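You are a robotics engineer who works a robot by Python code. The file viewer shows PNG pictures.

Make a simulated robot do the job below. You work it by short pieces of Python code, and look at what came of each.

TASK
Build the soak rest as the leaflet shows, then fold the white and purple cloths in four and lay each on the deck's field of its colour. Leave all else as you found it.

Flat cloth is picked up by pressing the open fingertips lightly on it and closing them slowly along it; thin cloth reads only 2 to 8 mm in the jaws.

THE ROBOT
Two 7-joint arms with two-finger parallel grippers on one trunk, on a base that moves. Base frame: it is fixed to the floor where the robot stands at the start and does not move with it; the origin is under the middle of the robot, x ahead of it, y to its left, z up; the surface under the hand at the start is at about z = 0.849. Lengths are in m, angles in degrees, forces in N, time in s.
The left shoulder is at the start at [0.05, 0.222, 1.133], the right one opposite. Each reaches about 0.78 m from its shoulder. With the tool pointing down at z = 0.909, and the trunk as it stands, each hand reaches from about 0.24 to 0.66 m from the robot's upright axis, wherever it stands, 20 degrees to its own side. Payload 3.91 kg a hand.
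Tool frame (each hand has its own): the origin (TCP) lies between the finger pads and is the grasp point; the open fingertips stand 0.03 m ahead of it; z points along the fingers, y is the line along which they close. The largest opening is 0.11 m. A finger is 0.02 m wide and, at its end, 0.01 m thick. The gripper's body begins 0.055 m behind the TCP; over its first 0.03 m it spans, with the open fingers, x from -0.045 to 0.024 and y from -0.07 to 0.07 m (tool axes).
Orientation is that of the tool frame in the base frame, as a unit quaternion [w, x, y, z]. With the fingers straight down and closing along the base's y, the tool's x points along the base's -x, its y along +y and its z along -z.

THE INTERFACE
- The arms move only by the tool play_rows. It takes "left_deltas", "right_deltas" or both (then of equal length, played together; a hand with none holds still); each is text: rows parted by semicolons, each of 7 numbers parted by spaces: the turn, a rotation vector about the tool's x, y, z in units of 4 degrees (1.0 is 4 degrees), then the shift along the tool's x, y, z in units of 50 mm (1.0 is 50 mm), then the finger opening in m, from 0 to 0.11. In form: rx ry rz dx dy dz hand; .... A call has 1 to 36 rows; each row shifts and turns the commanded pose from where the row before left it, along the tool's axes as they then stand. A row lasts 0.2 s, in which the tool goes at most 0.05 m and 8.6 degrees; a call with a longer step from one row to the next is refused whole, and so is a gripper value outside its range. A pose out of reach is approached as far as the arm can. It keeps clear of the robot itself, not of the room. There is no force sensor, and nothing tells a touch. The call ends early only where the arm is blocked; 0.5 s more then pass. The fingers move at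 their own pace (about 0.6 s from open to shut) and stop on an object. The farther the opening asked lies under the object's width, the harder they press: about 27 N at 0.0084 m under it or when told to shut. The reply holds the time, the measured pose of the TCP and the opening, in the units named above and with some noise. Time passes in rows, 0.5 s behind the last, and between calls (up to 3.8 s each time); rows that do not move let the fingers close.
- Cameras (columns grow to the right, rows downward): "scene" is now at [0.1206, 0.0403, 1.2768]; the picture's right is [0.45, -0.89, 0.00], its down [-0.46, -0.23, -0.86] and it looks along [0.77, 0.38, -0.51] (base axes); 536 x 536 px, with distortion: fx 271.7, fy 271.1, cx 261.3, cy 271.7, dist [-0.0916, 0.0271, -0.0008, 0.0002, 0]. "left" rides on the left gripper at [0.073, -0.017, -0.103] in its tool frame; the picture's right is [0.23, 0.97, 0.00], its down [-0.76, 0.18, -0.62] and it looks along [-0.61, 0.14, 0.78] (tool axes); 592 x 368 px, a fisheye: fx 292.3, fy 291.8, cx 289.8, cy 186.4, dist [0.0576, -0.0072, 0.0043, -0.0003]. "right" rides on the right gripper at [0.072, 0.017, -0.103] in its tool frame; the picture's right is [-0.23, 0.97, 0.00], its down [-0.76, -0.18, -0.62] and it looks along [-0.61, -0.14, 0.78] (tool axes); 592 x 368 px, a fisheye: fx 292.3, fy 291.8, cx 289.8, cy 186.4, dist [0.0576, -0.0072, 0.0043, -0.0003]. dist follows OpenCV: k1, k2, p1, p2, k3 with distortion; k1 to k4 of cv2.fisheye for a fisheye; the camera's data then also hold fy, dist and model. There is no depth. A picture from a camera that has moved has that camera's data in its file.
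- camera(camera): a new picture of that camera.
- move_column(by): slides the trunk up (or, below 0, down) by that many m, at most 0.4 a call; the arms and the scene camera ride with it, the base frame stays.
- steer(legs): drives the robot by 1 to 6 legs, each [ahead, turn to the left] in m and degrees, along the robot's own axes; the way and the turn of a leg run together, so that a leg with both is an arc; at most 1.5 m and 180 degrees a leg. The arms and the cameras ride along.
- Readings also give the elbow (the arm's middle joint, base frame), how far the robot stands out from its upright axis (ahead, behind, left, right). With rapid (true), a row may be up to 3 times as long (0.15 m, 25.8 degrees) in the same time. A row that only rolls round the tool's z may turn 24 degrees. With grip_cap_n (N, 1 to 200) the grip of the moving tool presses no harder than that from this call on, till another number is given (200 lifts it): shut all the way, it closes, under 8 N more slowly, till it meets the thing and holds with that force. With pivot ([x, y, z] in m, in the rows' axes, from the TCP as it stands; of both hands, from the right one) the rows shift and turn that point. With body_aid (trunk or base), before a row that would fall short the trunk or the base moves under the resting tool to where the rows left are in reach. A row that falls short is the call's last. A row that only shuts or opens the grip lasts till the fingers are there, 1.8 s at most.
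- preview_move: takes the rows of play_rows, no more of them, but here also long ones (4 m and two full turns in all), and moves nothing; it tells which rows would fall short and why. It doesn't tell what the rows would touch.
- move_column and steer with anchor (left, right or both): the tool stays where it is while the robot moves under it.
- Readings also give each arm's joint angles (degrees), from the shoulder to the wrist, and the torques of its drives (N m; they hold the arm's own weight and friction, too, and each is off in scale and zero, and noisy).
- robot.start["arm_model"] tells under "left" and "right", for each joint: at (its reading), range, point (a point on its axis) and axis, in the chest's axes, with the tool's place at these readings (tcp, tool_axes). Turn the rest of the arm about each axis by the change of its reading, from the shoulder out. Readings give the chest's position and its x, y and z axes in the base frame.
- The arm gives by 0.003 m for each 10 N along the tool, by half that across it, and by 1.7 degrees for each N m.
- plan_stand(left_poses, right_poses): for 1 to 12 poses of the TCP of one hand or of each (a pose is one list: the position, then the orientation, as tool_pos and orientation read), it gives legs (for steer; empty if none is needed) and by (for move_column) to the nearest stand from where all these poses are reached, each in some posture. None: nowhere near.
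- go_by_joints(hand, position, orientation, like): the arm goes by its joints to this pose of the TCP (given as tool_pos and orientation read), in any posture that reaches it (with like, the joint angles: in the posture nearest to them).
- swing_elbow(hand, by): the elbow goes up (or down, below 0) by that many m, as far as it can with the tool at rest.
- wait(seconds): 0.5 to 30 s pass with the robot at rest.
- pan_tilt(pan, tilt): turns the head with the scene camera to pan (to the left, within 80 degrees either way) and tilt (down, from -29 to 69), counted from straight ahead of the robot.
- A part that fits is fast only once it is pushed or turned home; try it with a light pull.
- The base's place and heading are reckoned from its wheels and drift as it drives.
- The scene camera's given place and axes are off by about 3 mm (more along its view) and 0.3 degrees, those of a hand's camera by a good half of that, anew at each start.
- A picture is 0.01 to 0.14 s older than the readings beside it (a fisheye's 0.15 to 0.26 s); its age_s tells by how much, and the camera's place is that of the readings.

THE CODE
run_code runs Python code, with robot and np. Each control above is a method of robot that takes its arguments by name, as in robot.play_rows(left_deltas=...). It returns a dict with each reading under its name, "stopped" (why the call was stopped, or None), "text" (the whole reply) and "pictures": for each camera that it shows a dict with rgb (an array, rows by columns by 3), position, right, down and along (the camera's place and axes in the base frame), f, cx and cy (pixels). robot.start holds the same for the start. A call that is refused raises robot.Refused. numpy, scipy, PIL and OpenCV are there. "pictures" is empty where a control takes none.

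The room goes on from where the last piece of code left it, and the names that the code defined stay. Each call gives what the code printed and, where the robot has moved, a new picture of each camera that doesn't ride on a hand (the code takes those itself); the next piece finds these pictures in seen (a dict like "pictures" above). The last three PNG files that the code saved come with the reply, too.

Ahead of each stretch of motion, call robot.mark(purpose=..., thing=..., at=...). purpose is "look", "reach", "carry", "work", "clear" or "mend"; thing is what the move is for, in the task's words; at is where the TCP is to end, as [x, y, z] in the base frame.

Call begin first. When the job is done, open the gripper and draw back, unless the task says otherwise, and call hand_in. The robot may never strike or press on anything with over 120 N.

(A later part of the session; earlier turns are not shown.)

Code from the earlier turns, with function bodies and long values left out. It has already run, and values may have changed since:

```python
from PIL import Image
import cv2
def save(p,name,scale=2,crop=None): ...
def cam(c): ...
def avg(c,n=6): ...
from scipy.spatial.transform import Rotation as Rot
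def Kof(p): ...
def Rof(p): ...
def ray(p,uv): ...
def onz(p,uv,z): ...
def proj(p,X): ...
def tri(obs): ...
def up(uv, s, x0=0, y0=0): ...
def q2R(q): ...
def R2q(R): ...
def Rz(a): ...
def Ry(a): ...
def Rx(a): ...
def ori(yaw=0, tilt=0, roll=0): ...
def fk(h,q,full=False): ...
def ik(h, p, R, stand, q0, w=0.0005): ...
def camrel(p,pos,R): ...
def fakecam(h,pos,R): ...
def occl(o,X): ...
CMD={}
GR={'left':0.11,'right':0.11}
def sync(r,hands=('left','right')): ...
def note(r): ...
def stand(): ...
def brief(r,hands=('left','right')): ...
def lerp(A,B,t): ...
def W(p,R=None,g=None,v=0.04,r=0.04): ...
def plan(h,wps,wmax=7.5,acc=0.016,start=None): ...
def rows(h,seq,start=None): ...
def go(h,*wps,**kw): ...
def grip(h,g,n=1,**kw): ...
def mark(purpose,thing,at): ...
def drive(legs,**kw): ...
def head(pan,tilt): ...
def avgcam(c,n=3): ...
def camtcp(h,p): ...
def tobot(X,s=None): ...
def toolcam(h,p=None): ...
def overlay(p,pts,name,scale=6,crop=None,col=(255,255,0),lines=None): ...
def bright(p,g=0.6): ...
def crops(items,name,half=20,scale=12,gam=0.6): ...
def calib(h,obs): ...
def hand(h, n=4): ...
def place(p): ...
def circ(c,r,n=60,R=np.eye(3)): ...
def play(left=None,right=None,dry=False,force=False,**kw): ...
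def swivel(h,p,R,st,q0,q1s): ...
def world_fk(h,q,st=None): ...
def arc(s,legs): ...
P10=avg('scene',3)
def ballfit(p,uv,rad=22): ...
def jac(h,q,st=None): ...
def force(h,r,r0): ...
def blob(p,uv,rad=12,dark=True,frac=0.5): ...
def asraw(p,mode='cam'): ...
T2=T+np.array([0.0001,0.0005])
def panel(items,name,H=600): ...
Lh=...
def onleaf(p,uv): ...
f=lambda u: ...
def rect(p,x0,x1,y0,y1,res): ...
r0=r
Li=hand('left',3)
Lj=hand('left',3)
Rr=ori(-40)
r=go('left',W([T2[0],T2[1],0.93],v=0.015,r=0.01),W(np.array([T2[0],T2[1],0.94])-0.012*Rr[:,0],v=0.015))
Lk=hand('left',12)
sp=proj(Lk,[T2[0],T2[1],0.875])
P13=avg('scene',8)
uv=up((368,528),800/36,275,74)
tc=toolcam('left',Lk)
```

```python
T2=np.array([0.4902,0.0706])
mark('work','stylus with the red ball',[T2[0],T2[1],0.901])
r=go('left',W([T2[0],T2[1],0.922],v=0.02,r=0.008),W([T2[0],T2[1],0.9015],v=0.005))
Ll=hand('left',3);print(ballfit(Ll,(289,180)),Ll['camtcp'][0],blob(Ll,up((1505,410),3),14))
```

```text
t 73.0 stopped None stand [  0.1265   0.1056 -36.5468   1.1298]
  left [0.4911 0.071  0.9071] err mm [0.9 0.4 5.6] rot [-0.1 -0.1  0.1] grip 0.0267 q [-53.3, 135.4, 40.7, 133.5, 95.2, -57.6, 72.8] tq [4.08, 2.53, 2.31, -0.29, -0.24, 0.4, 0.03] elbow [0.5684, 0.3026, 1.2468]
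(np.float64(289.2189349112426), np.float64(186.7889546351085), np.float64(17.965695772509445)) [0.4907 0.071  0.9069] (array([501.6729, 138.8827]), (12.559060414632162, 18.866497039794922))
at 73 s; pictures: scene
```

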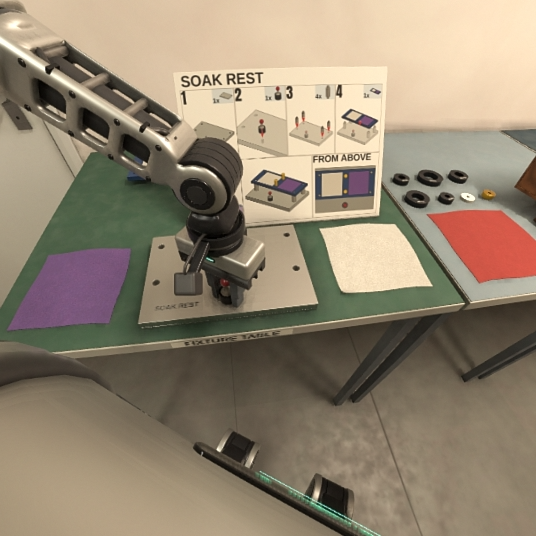

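```python
r=play(left=plan('left',[W(None,ori(-52))],wmax=3))
Lm=hand('left',3);print(ballfit(Lm,(289,180)),Lm['camtcp'][0])
Image.fromarray(np.hstack([bright(p,0.45)['rgb'][90:200,240:340] for p in (Ll,Lm)])).resize((1600,880),Image.BICUBIC).save('l.png')
```

```text
t 74.7 stopped None stand [  0.1263   0.1056 -36.5548   1.1295]
  left [0.4911 0.071  0.9067] err mm [0.9 0.4 5.2] rot [-0.1 -0.5  0.2] grip 0.0266 q [-53.3, 135.4, 40.6, 133.6, 94.9, -57.6, 61.2] tq [4.16, 1.99, 2.71, -1.27, -0.56, 0.3, -0.04] elbow [0.5684, 0.3026, 1.2468]
(np.float64(289.2591857000993), np.float64(187.33167825223435), np.float64(17.903576608797394)) [0.4911 0.0701 0.9086]
at 75 s; pictures: scene, l.png
```

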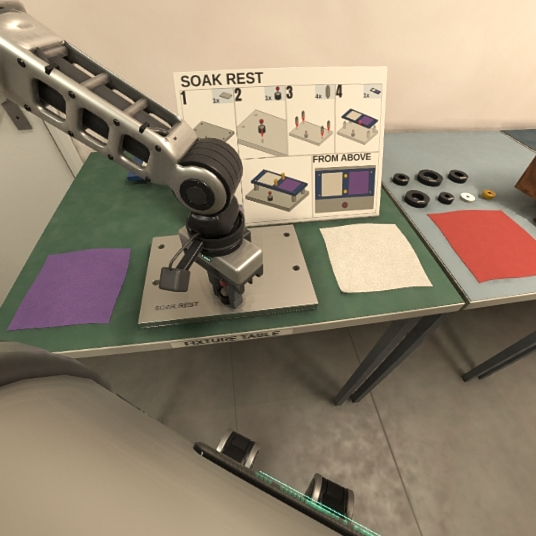

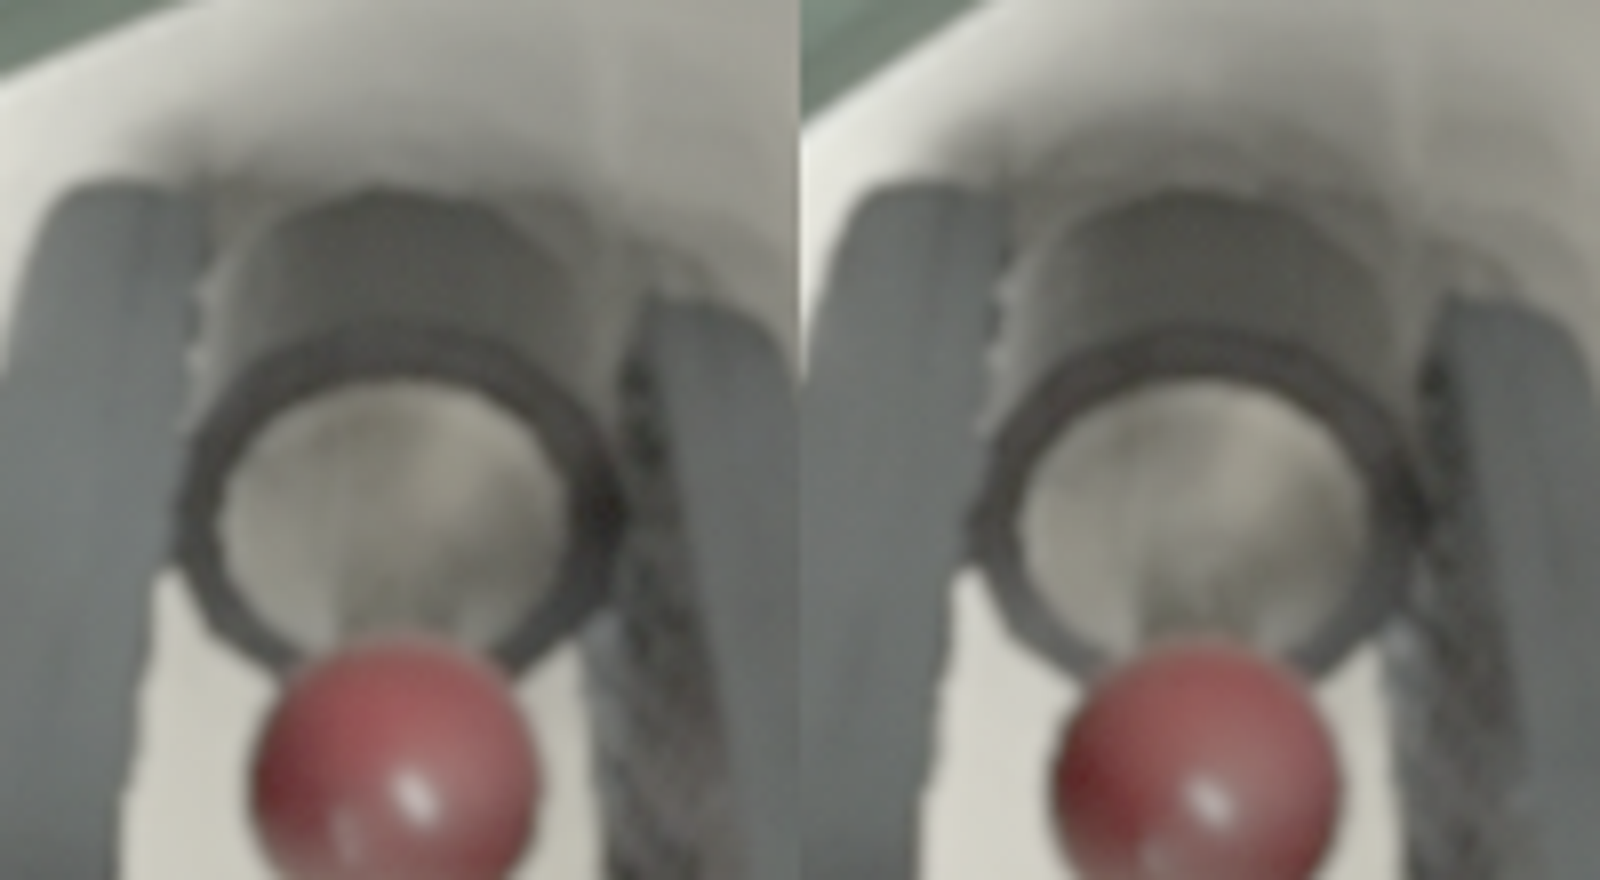

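```python
for yaw in (-82,-112,-142):
    r=play(left=plan('left',[W([T2[0],T2[1],0.903],ori(yaw))],wmax=6))
    Lm=hand('left',2);print(yaw,ballfit(Lm,(289,180)),Lm['camtcp'][0])
    er=np.degrees(Rot.from_matrix(q2R(r['left_orientation'])@CMD['left'][1].T).as_rotvec())[2]
    if abs(er)>0.5 or r['left_tool_pos'][2]<0.9045: break
Image.fromarray(np.hstack([bright(p,0.45)['rgb'][90:200,240:340] for p in (Ll,Lm)])).resize((1600,880),Image.BICUBIC).save('l.png')
```

```text
t 76.6 stopped None stand [  0.1268   0.1054 -36.5548   1.13  ]
  left [0.4911 0.071  0.9066] err mm [0.9 0.4 3.6] rot [-0.3 -0.3  0. ] grip 0.0266 q [-54.2, 134.5, 41.7, 133.7, 94.3, -58.4, 31.3] tq [4.94, 2.26, 3.99, -0.32, -0.14, 0.32, -0.09] elbow [0.5682, 0.3059, 1.2439]
-82 (np.float64(289.1073219658977), np.float64(187.5707121364092), np.float64(17.81445919822545)) [0.4903 0.071  0.9072]
t 78.4 stopped None stand [  0.1269   0.1054 -36.5628   1.13  ]
  left [0.4909 0.07   0.907 ] err mm [ 0.7 -0.6  4. ] rot [-0.3 -0.1  0.2] grip 0.0266 q [-54.2, 134.4, 41.7, 133.7, 94.4, -58.4, 1.2] tq [5.59, 1.51, 4.36, -0.29, -0.09, 0.3, -0.05] elbow [0.57, 0.3044, 1.2468]
-112 (np.float64(290.5989974937343), np.float64(185.9047619047619), np.float64(15.937731619482898)) [0.4905 0.0698 0.9077]
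t 80.2 stopped None stand [  0.125    0.1053 -36.5548   1.1276]
  left [0.491  0.07   0.9069] err mm [ 0.8 -0.6  3.9] rot [-0.4 -0.   0.4] grip 0.0268 q [-54.8, 133.8, 42.5, 133.6, 94.6, -59.2, -29.0] tq [5.17, 2.41, 3.94, 0.2, -0.23, 0.21, -0.07] elbow [0.57, 0.3103, 1.2394]
-142 (np.float64(288.91544885177456), np.float64(187.60229645093946), np.float64(17.462556255144076)) [0.4895 0.0699 0.9069]
at 80 s; pictures: scene, l.png
```

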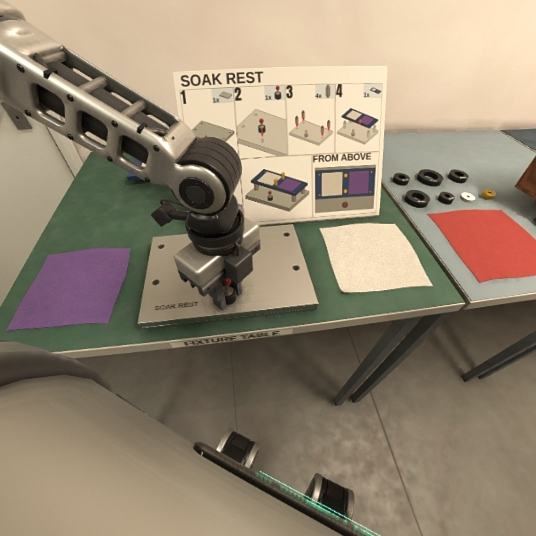

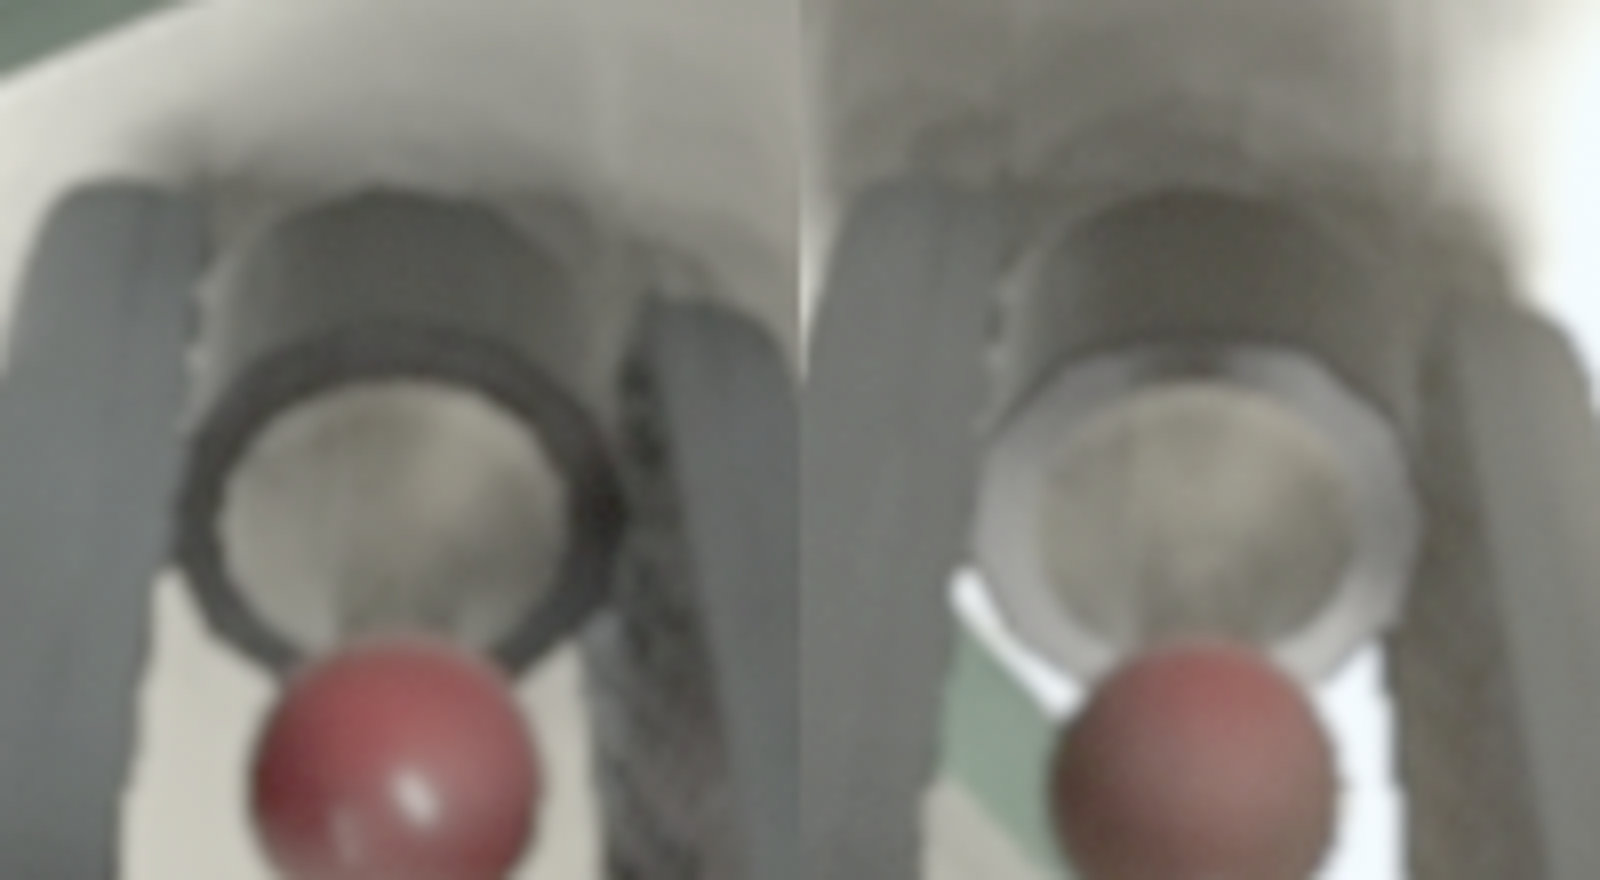

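```python
r=go('left',W([T2[0],T2[1],0.9095],v=0.004))
Ln=hand('left',3);print(ballfit(Ln,(289,180)),Ln['camtcp'][0])
def shift(a,b,box):
    x0,y0,x1,y1=box;A=a['rgb'][y0:y1,x0:x1].astype(np.float32).mean(2);B=b['rgb'][y0:y1,x0:x1].astype(np.float32).mean(2)
    return cv2.phaseCorrelate(A,B,cv2.createHanningWindow(A.shape[::-1],cv2.CV_32F))
save(bright(Ln,0.8),'l.png',3)
```

```text
t 81.0 stopped None stand [  0.1264   0.1044 -36.5628   1.1273]
  left [0.491  0.07   0.9069] err mm [ 0.8 -0.6 -2.6] rot [-0.2  0.3  0.2] grip 0.0268 q [-54.6, 133.8, 42.4, 133.6, 94.9, -59.1, -29.3] tq [9.01, 0.91, 7.97, -1.44, -0.13, -0.45, -0.11] elbow [0.57, 0.3103, 1.2394]
(np.float64(288.74609781477625), np.float64(187.68678459937564), np.float64(17.489877089980446)) [0.4906 0.0694 0.9068]
at 81 s; pictures: scene, l.png
```

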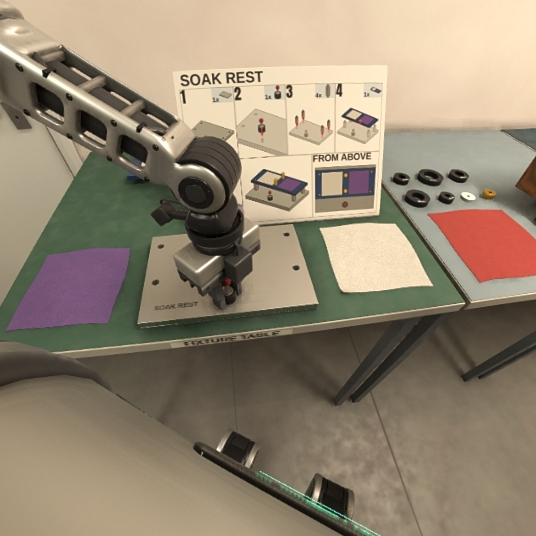

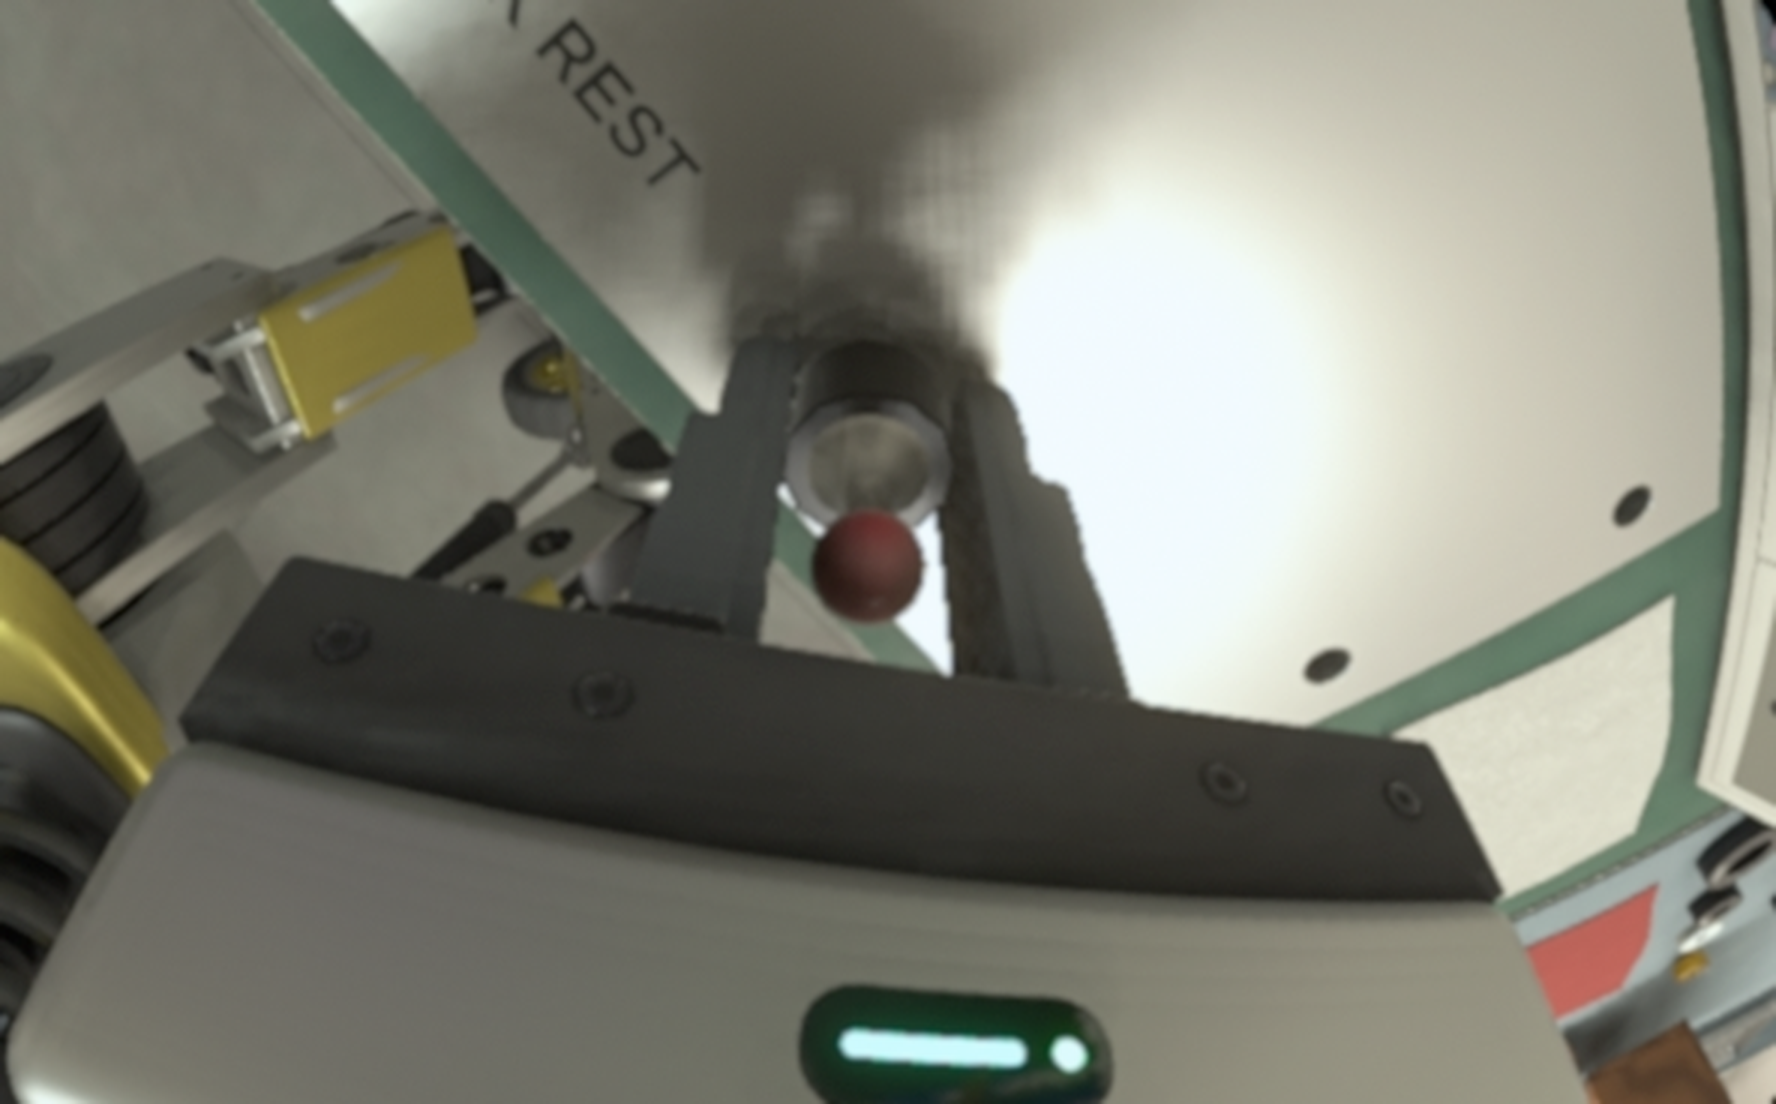

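```python
mark('work','stylus with the red ball',[T2[0],T2[1],0.905])
def turnseq(h,p1,y0,y1,step=14,g=None):
    p0=CMD[h][0];n=int(np.ceil(abs(y1-y0)/step))+2
    w=np.ones(n);w[0]=w[-1]=0.35;w[1]=w[-2]=0.75;s=np.cumsum(w)/w.sum()
    return [(p0+(np.array(p1)-p0)*min(1,t*4),ori(y0+(y1-y0)*t),GR[h] if g is None else g) for t in s]
r=go('left',W([T2[0],T2[1],0.9055],v=0.004),grip_cap_n=16)
r=play(left=turnseq('left',[T2[0],T2[1],0.9045],-142,-272))
Lo=hand('left',3);print(ballfit(Lo,(289,180)),Lo['camtcp'][0])
save(bright(Lo,0.8),'l.png',3)
```

```text
t 81.6 stopped None stand [  0.1262   0.1047 -36.5502   1.1277]
  left [0.4909 0.07   0.9069] err mm [ 0.7 -0.6  1.4] rot [-0.3  0.   0.2] grip 0.0266 q [-54.6, 134.0, 42.4, 133.7, 94.5, -59.1, -28.9] tq [6.23, 2.17, 5.79, -0.68, -0.26, 0.05, -0.04] elbow [0.5699, 0.3095, 1.2407]
t 84.3 stopped None stand [  0.1261   0.1048 -36.5548   1.1278]
  left [0.4907 0.0707 0.905 ] err mm [0.5 0.1 0.5] rot [-0.2  0.   0.1] grip 0.0265 q [-57.6, 132.1, 45.7, 133.6, 93.2, -61.9, -158.8] tq [5.74, 2.06, 5.6, -0.43, -0.35, -0.02, -0.08] elbow [0.5736, 0.3122, 1.2324]
(np.float64(289.5639431616341), np.float64(187.01865008880995), np.float64(18.931902488734416)) [0.4897 0.0712 0.9065]
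at 84 s; pictures: scene, l.png
```

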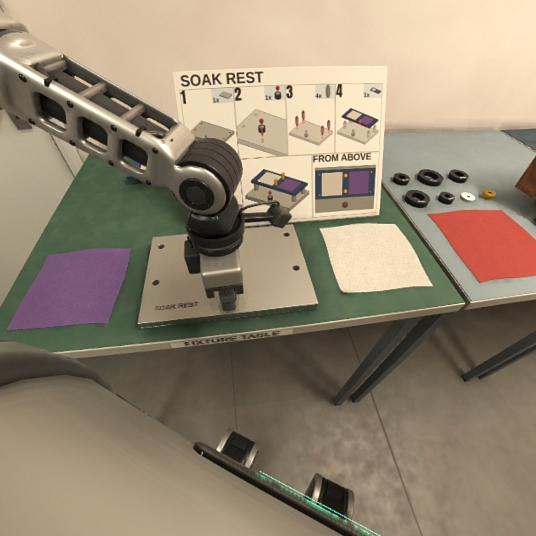

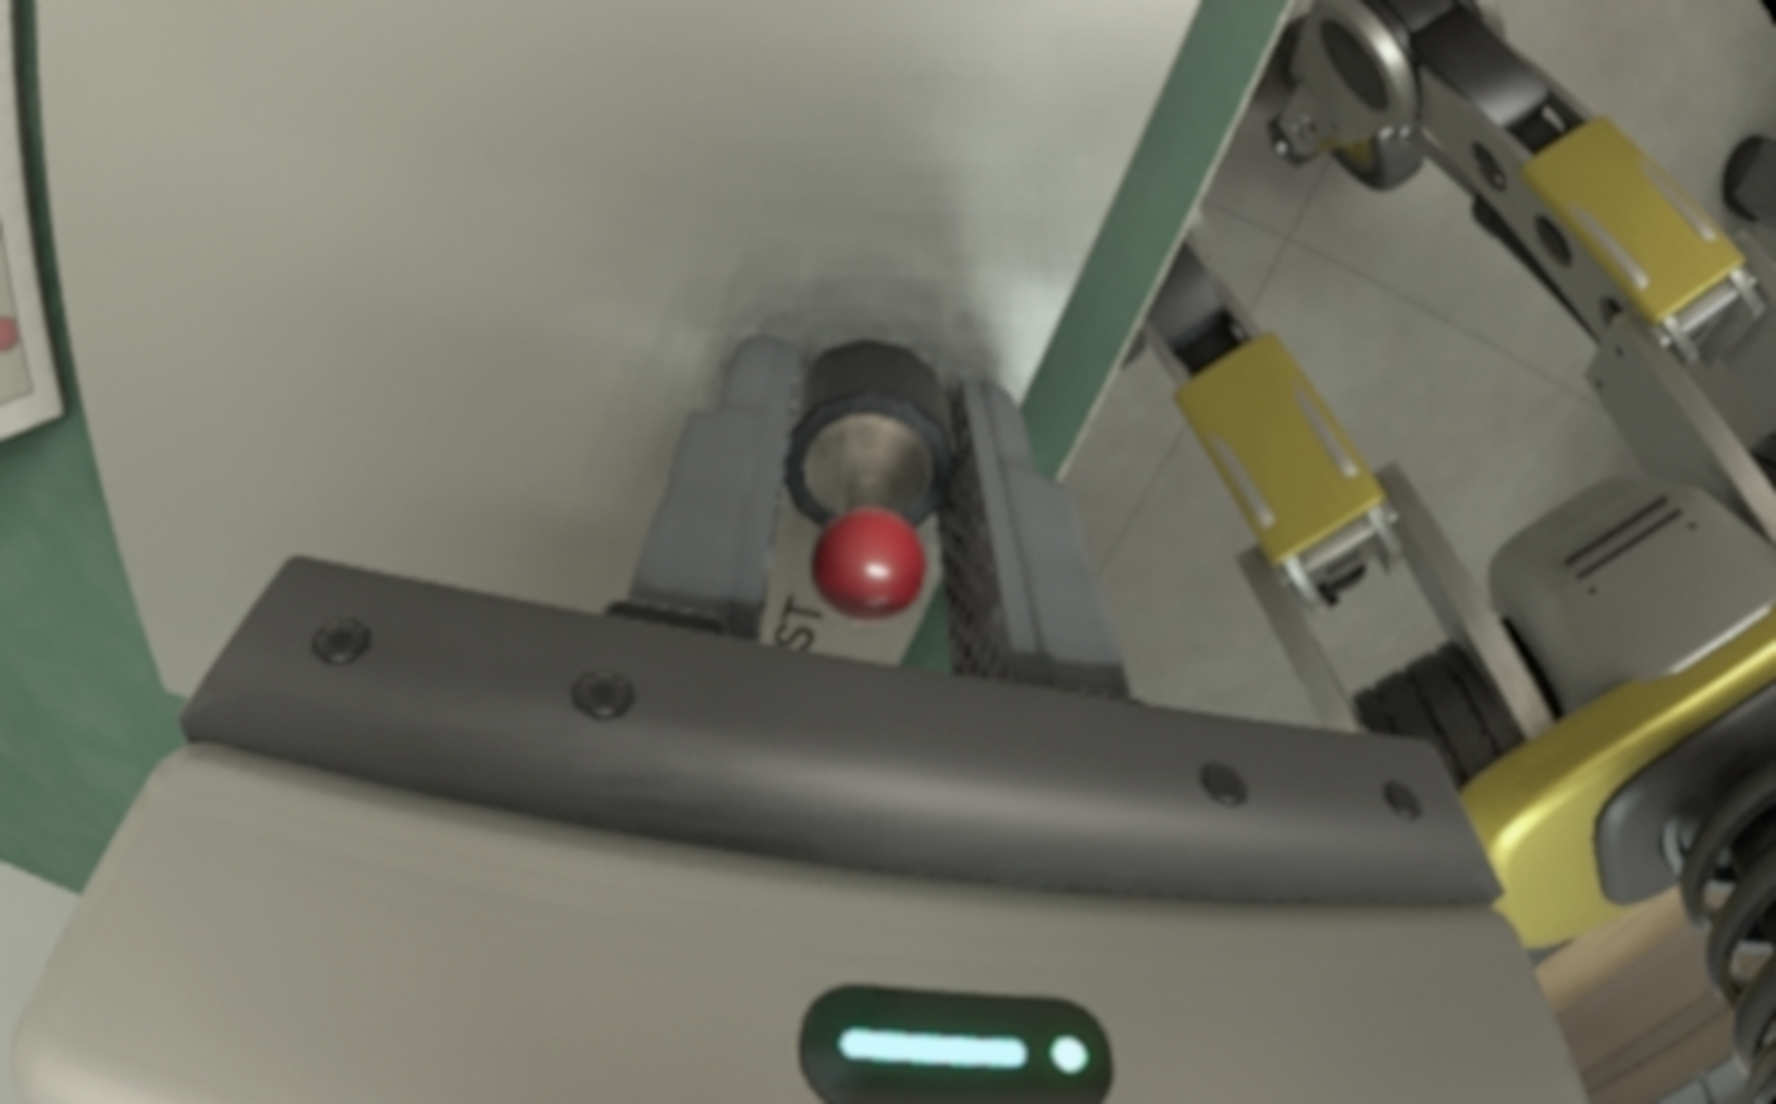

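```python
def rollerr(r,h='left'): return np.degrees(Rot.from_matrix(q2R(r[h+'_orientation'])@CMD[h][1].T).as_rotvec())[2]
def windback(z,y0,y1):
    p=CMD['left'][0];R=CMD['left'][1];p1=np.array([T2[0],T2[1],z])
    s=[(p,R,0.038),(p1,R,0.038)];old=CMD['left'];CMD['left']=(p1,R)
    s+=turnseq('left',p1,y0,y1,step=22,g=0.038);CMD['left']=old
    return play(left=s)
mark('work','stylus with the red ball',[T2[0],T2[1],0.906])
r=windback(0.908,-272,40)
Lp=hand('left',2);print('free',ballfit(Lp,(289,180)),Lp['camtcp'][0])
r=grip('left',0.0,grip_cap_n=16)
Lp=hand('left',2);print('held',ballfit(Lp,(289,180)))
r=play(left=turnseq('left',[T2[0],T2[1],0.9068],40,-116,step=18))
Lq=hand('left',2);print(ballfit(Lq,(289,180)),Lq['camtcp'][0],rollerr(r))
if abs(rollerr(r))<0.45 and abs(r['left_joint torques'][6])<0.2:
    r=play(left=turnseq('left',[T2[0],T2[1],0.9058],-116,-272,step=18))
    Lq=hand('left',2);print(ballfit(Lq,(289,180)),Lq['camtcp'][0],rollerr(r))
save(bright(Lq,0.8),'l.png',3)
```

```text
t 88.8 stopped None stand [  0.126    0.1055 -36.5548   1.1288]
  left [0.491  0.0707 0.9072] err mm [ 0.8  0.1 -0.8] rot [ 0.1 -0.1 -0. ] grip 0.0377 q [-49.3, 138.8, 36.3, 133.6, 97.8, -53.5, 152.0] tq [6.88, 1.28, 5.55, -0.54, 0.02, -0.02, -0.05] elbow [0.5568, 0.2957, 1.2694]
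free (np.float64(289.86285714285714), np.float64(184.62190476190477), np.float64(18.28183197857863)) [0.4907 0.0703 0.908 ]
t 89.8 stopped None stand [  0.126    0.1055 -36.5548   1.1288]
  left [0.4908 0.0707 0.9071] err mm [ 0.6  0.1 -0.9] rot [0.  0.  0.2] grip 0.0271 q [-49.3, 138.8, 36.3, 133.6, 97.8, -53.4, 152.2] tq [6.42, 1.68, 5.69, -1.04, -0.01, 0.07, -0.03] elbow [0.5568, 0.2957, 1.2694]
held (np.float64(289.0556586270872), np.float64(183.48608534322818), np.float64(18.523985999404296))
t 92.4 stopped None stand [  0.1258   0.1054 -36.5548   1.128 ]
  left [0.4903 0.0707 0.9065] err mm [ 0.1  0.1 -0.3] rot [ 0.   0.  -0.1] grip 0.0271 q [-53.8, 134.5, 41.8, 133.5, 95.3, -58.7, -3.6] tq [6.19, 1.75, 5.46, -1.66, -0.84, -0.01, -0.06] elbow [0.569, 0.3078, 1.2426]
(np.float64(290.7771509167842), np.float64(182.22566995768688), np.float64(15.022706457370044)) [0.4914 0.0693 0.9075] -0.14708982257749734
t 94.9 stopped None stand [  0.1253   0.1056 -36.5548   1.1289]
  left [0.4906 0.0701 0.906 ] err mm [ 0.4 -0.5  0.2] rot [-0.1  0.1 -0.1] grip 0.0269 q [-56.6, 132.8, 44.7, 133.5, 93.9, -61.1, -159.2] tq [6.34, 1.94, 5.21, -0.44, -0.34, 0.11, -0.07] elbow [0.5685, 0.3138, 1.2331]
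(np.float64(289.5097864768683), np.float64(184.40925266903915), np.float64(18.91508160359296)) [0.4902 0.0715 0.9075] -0.106820915244101
at 95 s; pictures: scene, l.png
```

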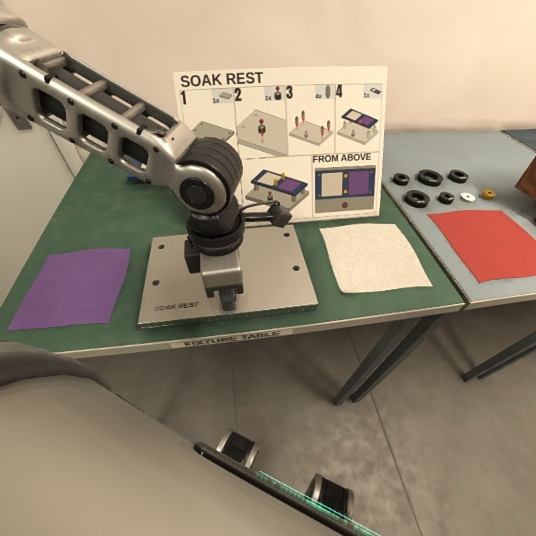

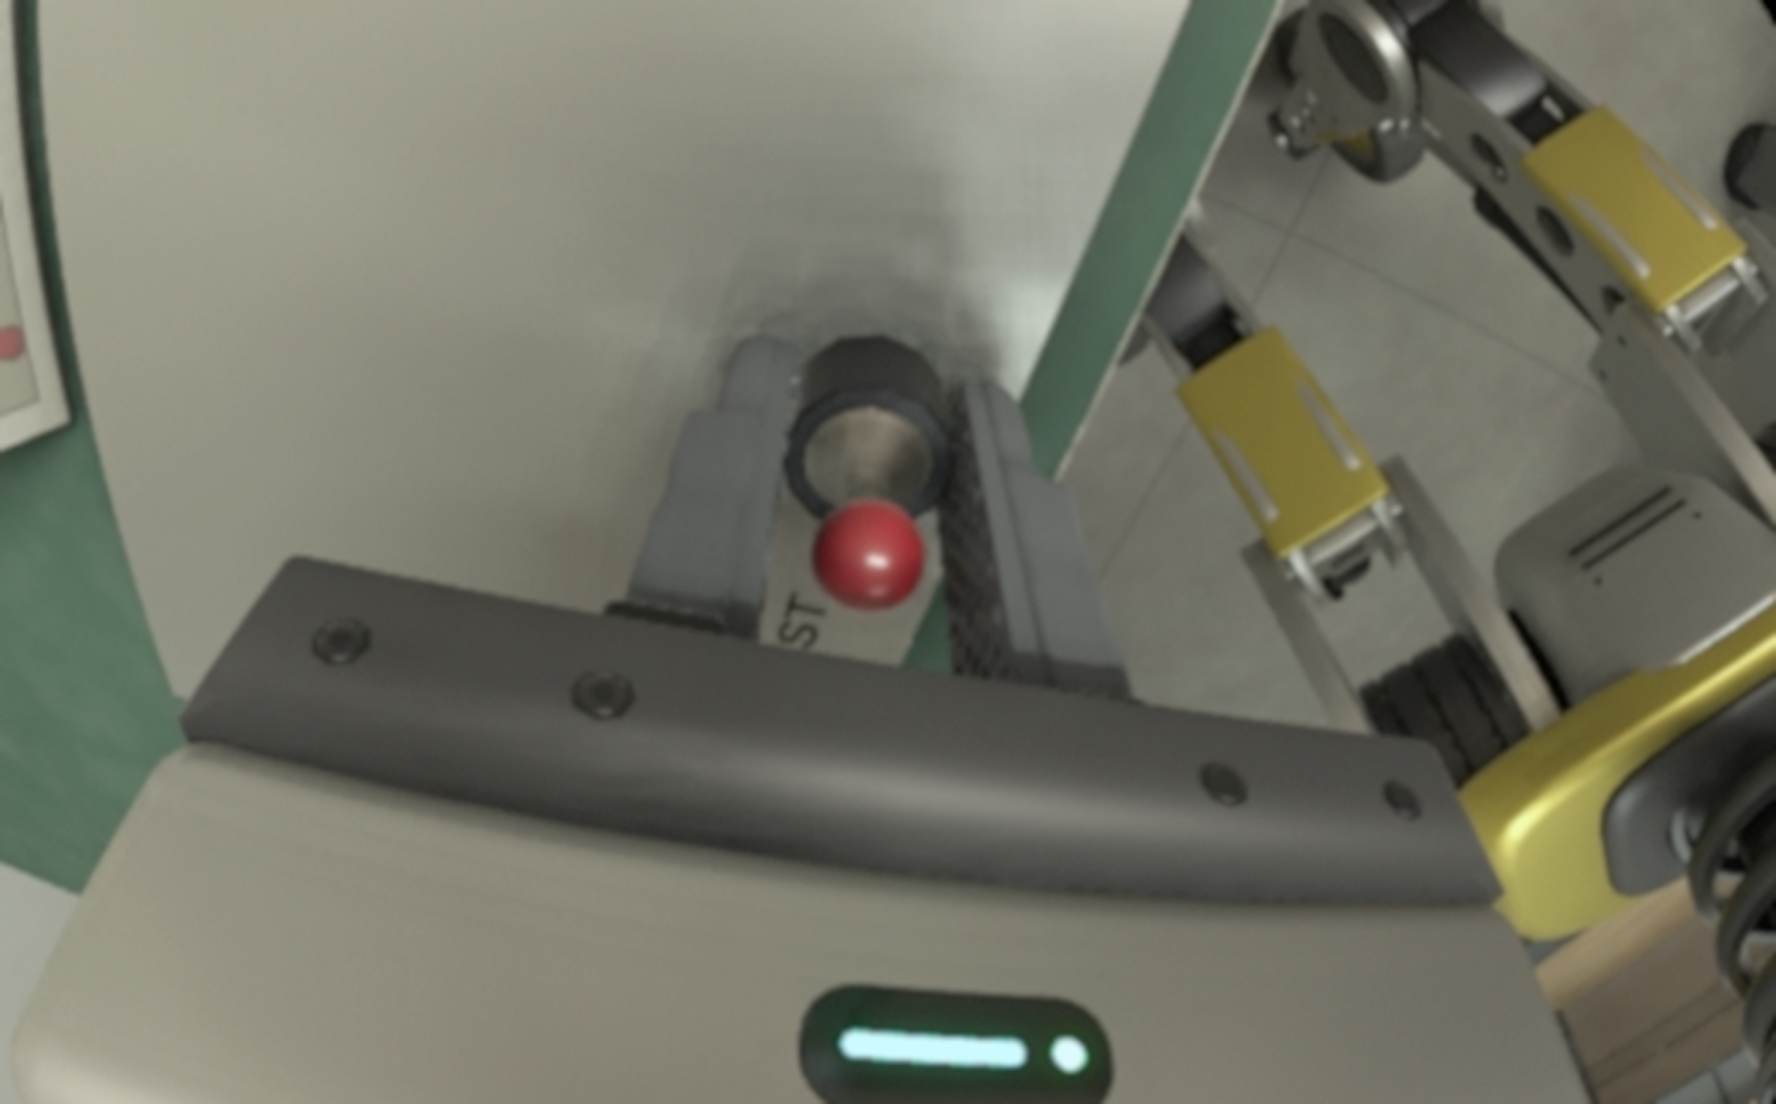

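```python
def cycle(zg,dz=0.0011,halves=2):
    r=windback(zg,-272,48)
    r=grip('left',0.0,grip_cap_n=16,show=False)
    ys=np.linspace(48,-272,halves+1)
    for i in range(halves):
        r=play(left=turnseq('left',[T2[0],T2[1],zg-dz*(i+1)/halves],ys[i],ys[i+1],step=20))
        L=hand('left',2);print(ys[i+1],np.round(ballfit(L,(289,180)),1),L['camtcp'][0],round(rollerr(r),2))
        if abs(rollerr(r))>0.45 or abs(r['left_joint torques'][6])>0.22: return r,L,True,ys[i+1]
    return r,L,False,-272
r,Lr,tight,yy=cycle(0.906,halves=1)
if not tight: r,Lr,tight,yy=cycle(0.905,halves=2)
print(tight,yy)
save(bright(Lr,0.8),'l.png',3)
```

```text
t 99.4 stopped None stand [  0.1252   0.1051 -36.5548   1.1285]
  left [0.4911 0.0704 0.9056] err mm [ 0.9 -0.2 -0.4] rot [-0.  -0.3  0.3] grip 0.038 q [-48.9, 139.3, 35.4, 133.7, 97.5, -52.5, 160.6] tq [6.18, 2.04, 5.51, -1.01, 0.09, 0.08, 0.0] elbow [0.5585, 0.2911, 1.2682]
t 104.5 stopped None stand [  0.1252   0.105  -36.5548   1.1283]
  left [0.4901 0.0714 0.9051] err mm [-0.1  0.8  0.2] rot [0.  0.  0.1] grip 0.0258 q [-56.5, 132.8, 44.4, 133.6, 93.7, -60.9, -158.9] tq [7.02, 1.97, 5.85, -0.67, -0.29, 0.03, -0.09] elbow [0.573, 0.3103, 1.2342]
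-272.0 [289.8 184.2  19. ] [0.4899 0.0715 0.9061] 0.06
t 109.0 stopped None stand [  0.1252   0.105  -36.5548   1.1285]
  left [0.4905 0.0706 0.9054] err mm [0.3 0.  0.4] rot [-0.   0.1  0.2] grip 0.0381 q [-49.3, 139.3, 35.7, 133.4, 97.8, -52.7, 160.4] tq [6.77, 1.86, 5.12, -0.61, 0.13, -0.03, -0.01] elbow [0.5629, 0.2889, 1.2662]
t 112.1 stopped None stand [  0.1262   0.1045 -36.5548   1.1293]
  left [0.4906 0.0709 0.9064] err mm [0.4 0.3 2. ] rot [ 0.2 -0.  -0. ] grip 0.0257 q [-54.1, 135.1, 41.3, 133.3, 95.0, -58.2, 0.6] tq [6.29, 1.99, 6.2, -1.64, -0.74, 0.38, -0.09] elbow [0.5658, 0.3068, 1.2436]
-112.0 [289.8 183.1  15.7] [0.4904 0.0703 0.9064] -0.02
t 114.5 stopped None stand [  0.1263   0.1042 -36.5548   1.1295]
  left [0.4902 0.0701 0.905 ] err mm [ 0.  -0.5  1.1] rot [-0.2 -0.2 -0.2] grip 0.0257 q [-57.0, 132.9, 44.6, 133.5, 93.1, -60.8, -158.9] tq [6.32, 2.01, 5.16, -0.47, -0.18, 0.11, -0.07] elbow [0.5716, 0.3114, 1.2336]
-272.0 [289.3 184.5  18.8] [0.4911 0.0717 0.9059] -0.19
False -272
at 114 s; pictures: scene, l.png
```

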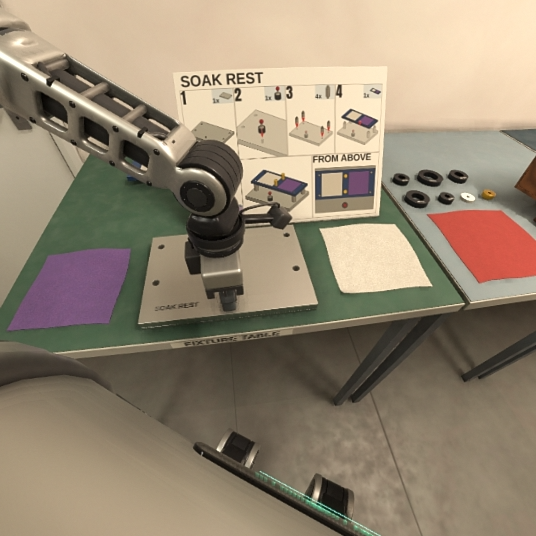

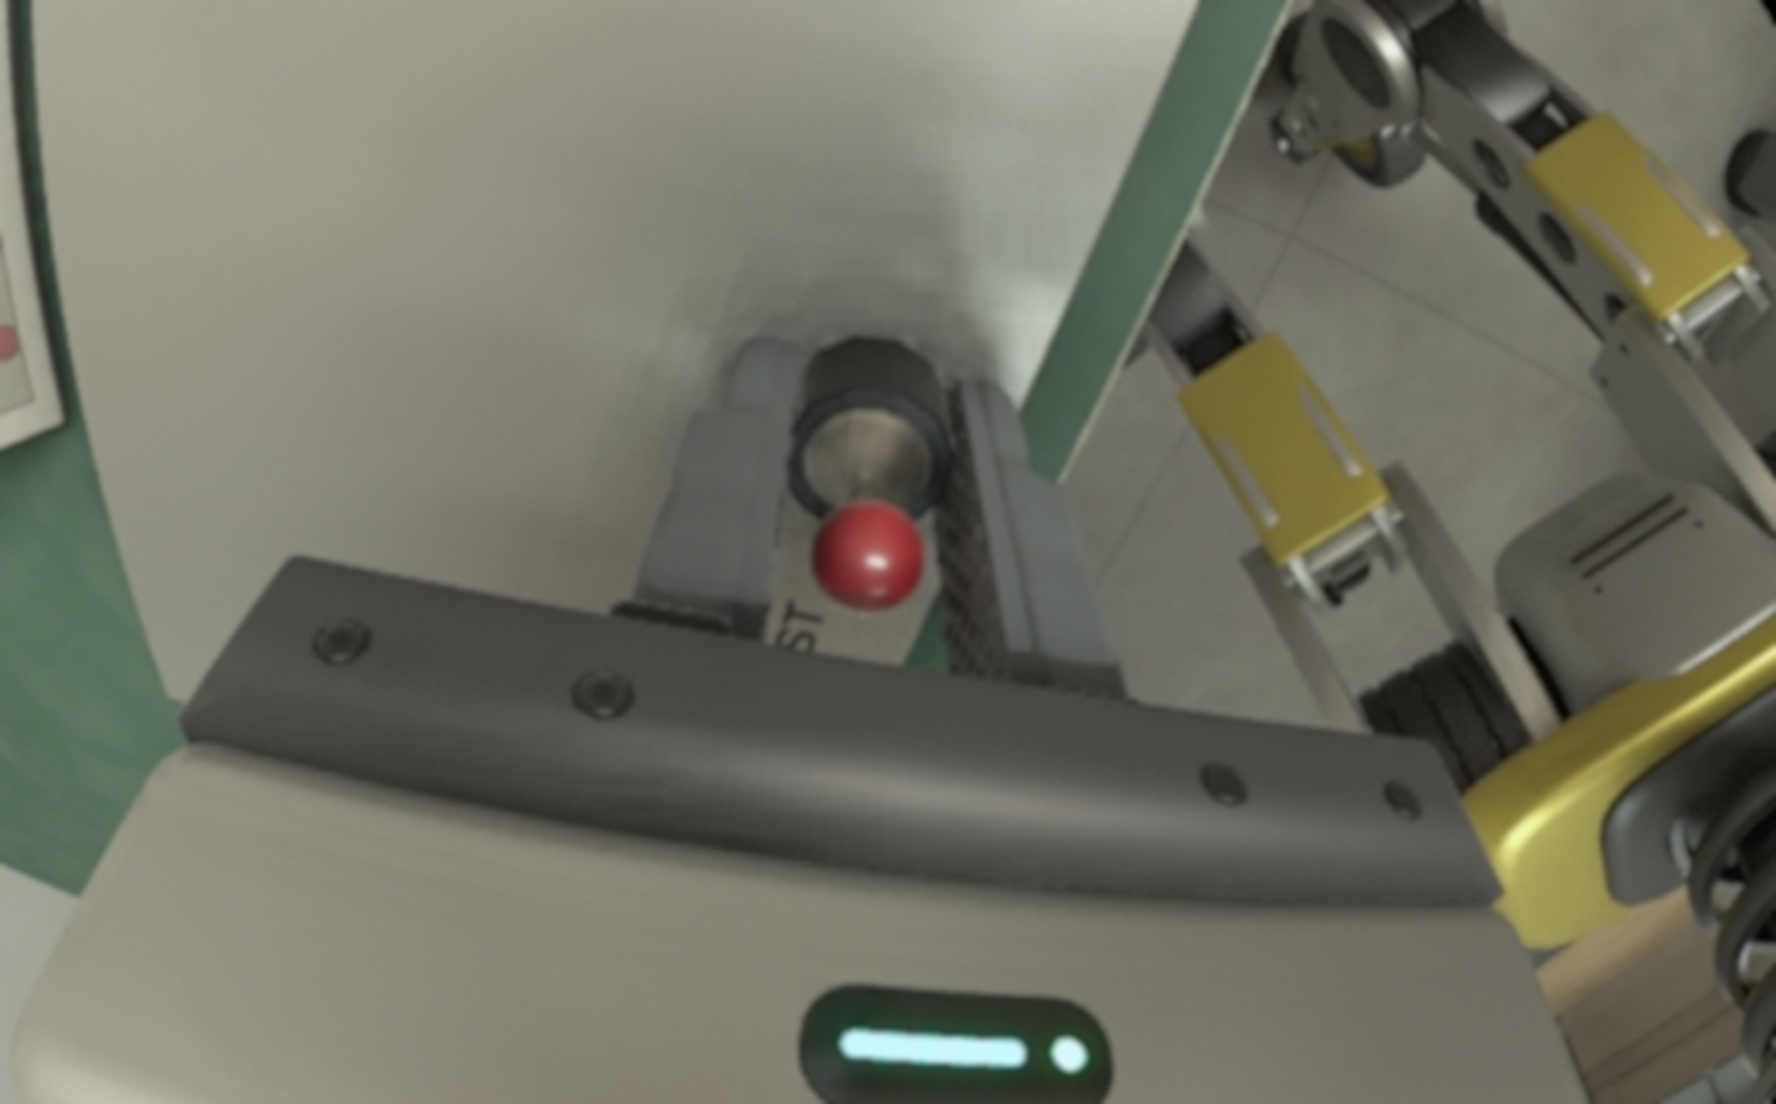

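```python
def textpos(p):
    t=Lq['rgb'][196:216,260:277].astype(np.float32).mean(2);t=cv2.resize(t,None,fx=8,fy=8,interpolation=cv2.INTER_CUBIC)[:110,20:]
    s=cv2.resize(p['rgb'][188:226,254:284].astype(np.float32).mean(2),None,fx=8,fy=8,interpolation=cv2.INTER_CUBIC)
    m=cv2.matchTemplate(s,t,cv2.TM_CCOEFF_NORMED);_,v,_,l=cv2.minMaxLoc(m);return (l[0]-20)/8-6,l[1]/8-8,v
for p in (Lo,Lq,Lr): print(textpos(p),ballfit(p,(289,180))[1]-textpos(p)[1])
r,Ls,tight,yy=cycle(0.9045,halves=2)
print(tight,yy)
if yy==-272: print(textpos(Ls),ballfit(Ls,(289,180))[1]-textpos(Ls)[1])
save(bright(Ls,0.8),'l.png',4,(150,40,450,240))
```

```text
(-1.375, 1.0, 0.9583417177200317) 186.01865008880995
(0.0, 0.0, 0.9998164176940918) 184.40925266903915
(-0.625, 2.375, 0.9577406048774719) 182.1399051490515
t 119.1 stopped None stand [  0.1269   0.1046 -36.5548   1.1283]
  left [0.4925 0.0699 0.9043] err mm [ 2.3 -0.7 -0.2] rot [-0.  -0.3  0.1] grip 0.0373 q [-49.5, 139.3, 35.6, 133.5, 97.0, -52.6, 160.5] tq [6.49, 1.74, 5.41, -0.79, 0.05, 0.03, 0.03] elbow [0.5608, 0.2911, 1.2665]
t 122.2 stopped None stand [  0.1268   0.1048 -36.5548   1.1288]
  left [0.4913 0.0712 0.9049] err mm [1.1 0.6 1. ] rot [-0.  -0.2  0.2] grip 0.0256 q [-54.7, 134.6, 41.7, 133.5, 94.2, -58.5, 1.4] tq [6.91, 1.57, 6.68, -0.41, -0.02, 0.5, -0.07] elbow [0.5674, 0.3065, 1.2429]
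-112.0 [289.4 184.1  16.1] [0.489  0.069  0.9032] 0.24
t 124.7 stopped None stand [  0.1269   0.1046 -36.5548   1.128 ]
  left [0.4905 0.07   0.9036] err mm [ 0.3 -0.6  0.2] rot [-0.4  0.1  0.2] grip 0.0271 q [-56.7, 132.9, 44.2, 133.6, 93.2, -60.5, -158.4] tq [6.53, 2.17, 5.96, -0.25, -0.33, -0.05, -0.17] elbow [0.57, 0.3102, 1.2345]
-272.0 [289.4 185.1  18.9] [0.4901 0.071  0.9039] 0.22
False -272
(1.75, 4.625, 0.9502309560775757) 180.52258497316637
at 125 s; pictures: scene, l.png
```

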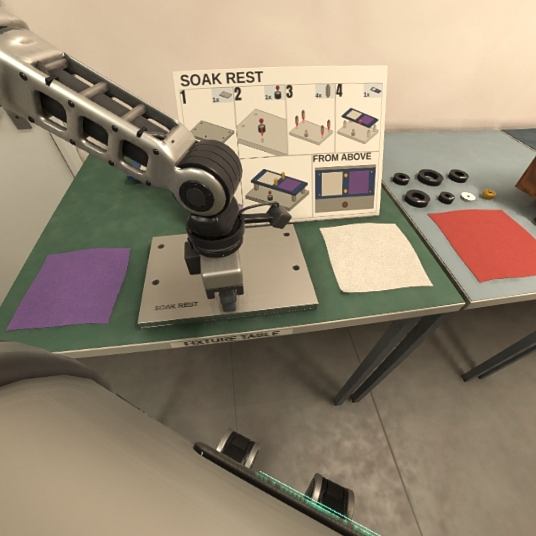

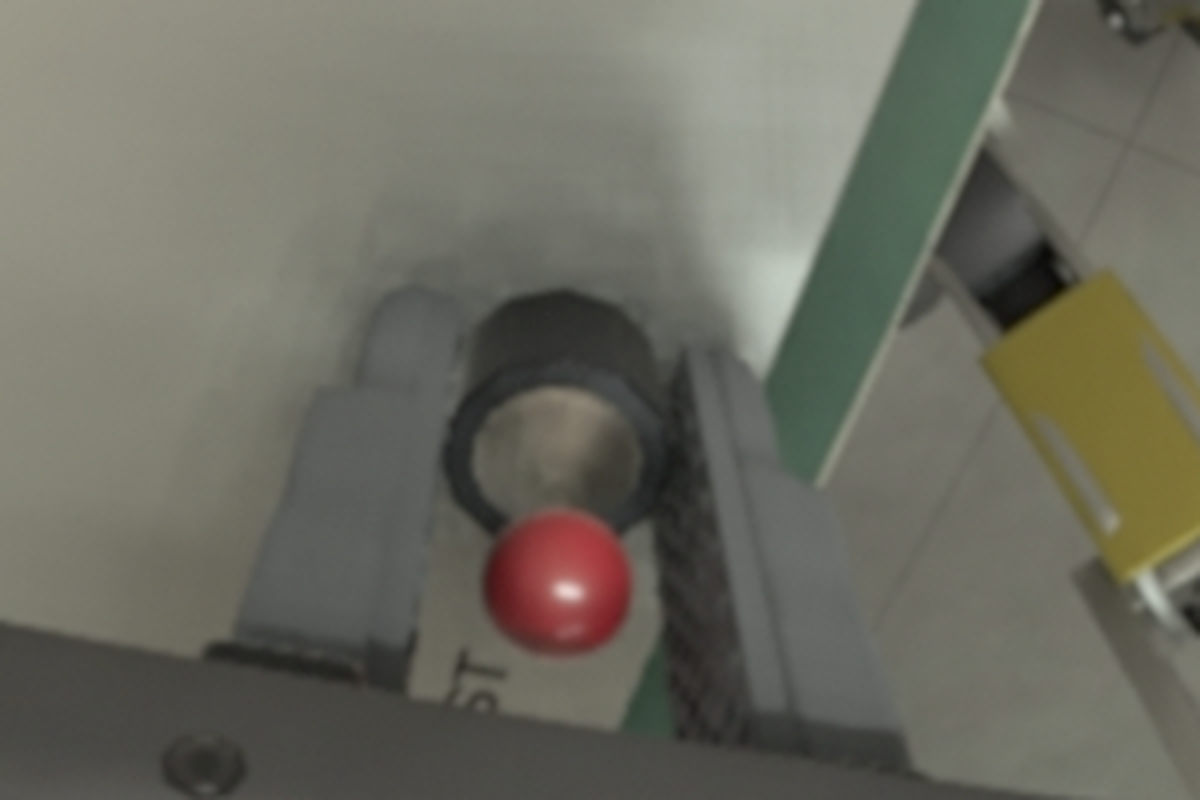

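```python
r=windback(0.9045,-272,-130)
r=grip('left',0.0,grip_cap_n=200)
La=hand('left',2)
r=play(left=turnseq('left',[T2[0],T2[1],0.9035],-130,-150,step=5))
Lb=hand('left',2);print(rollerr(r))
r=go('left',W([T2[0],T2[1],0.9075],ori(-149),v=0.004))
Lc=hand('left',2)
print([np.round(ballfit(p,(289,180)),1) for p in (La,Lb,Lc)])
Image.fromarray(np.hstack([bright(p,0.45)['rgb'][90:200,240:340] for p in (La,Lb,Lc)])).resize((1800,660),Image.BICUBIC).save('l.png')
```

```text
t 127.5 stopped None stand [  0.1269   0.1046 -36.5548   1.1282]
  left [0.4907 0.0706 0.9051] err mm [0.5 0.  0.6] rot [ 0.1 -0.2  0.2] grip 0.0385 q [-53.7, 135.1, 41.0, 133.4, 94.9, -58.0, -16.9] tq [6.67, 2.09, 5.49, -0.75, 0.06, 0.03, -0.03] elbow [0.5652, 0.3044, 1.2483]
t 128.1 stopped None stand [  0.1267   0.1048 -36.5548   1.1282]
  left [0.4918 0.0712 0.9047] err mm [1.6 0.6 0.2] rot [ 0.  -0.1  0.2] grip 0.0267 q [-53.8, 135.1, 41.0, 133.4, 95.0, -58.0, -16.9] tq [6.74, 1.86, 6.31, -1.36, -0.79, 0.12, 0.01] elbow [0.5652, 0.3044, 1.2483]
t 129.6 stopped None stand [  0.1267   0.1047 -36.5548   1.1281]
  left [0.4905 0.0711 0.9036] err mm [0.3 0.5 0.1] rot [0.  0.  0.5] grip 0.0269 q [-54.7, 134.4, 42.0, 133.4, 94.5, -58.8, -36.7] tq [5.74, 1.55, 5.13, -0.37, -0.32, 0.06, -0.23] elbow [0.5678, 0.3074, 1.245]
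0.4901406755207997
t 130.3 stopped None stand [  0.1273   0.1048 -36.5548   1.1279]
  left [0.4905 0.0711 0.9037] err mm [ 0.3  0.5 -3.8] rot [ 0.1  0.  -0.5] grip 0.0268 q [-54.6, 134.5, 42.0, 133.5, 94.6, -58.8, -36.6] tq [8.79, 1.07, 8.54, -0.66, 0.02, 0.24, 0.2] elbow [0.5695, 0.3066, 1.2418]
[array([289.5, 182.4,  15.5]), array([288.5, 184.8,  16.9]), array([288.6, 185.2,  17.2])]
at 130 s; pictures: scene, l.png
```

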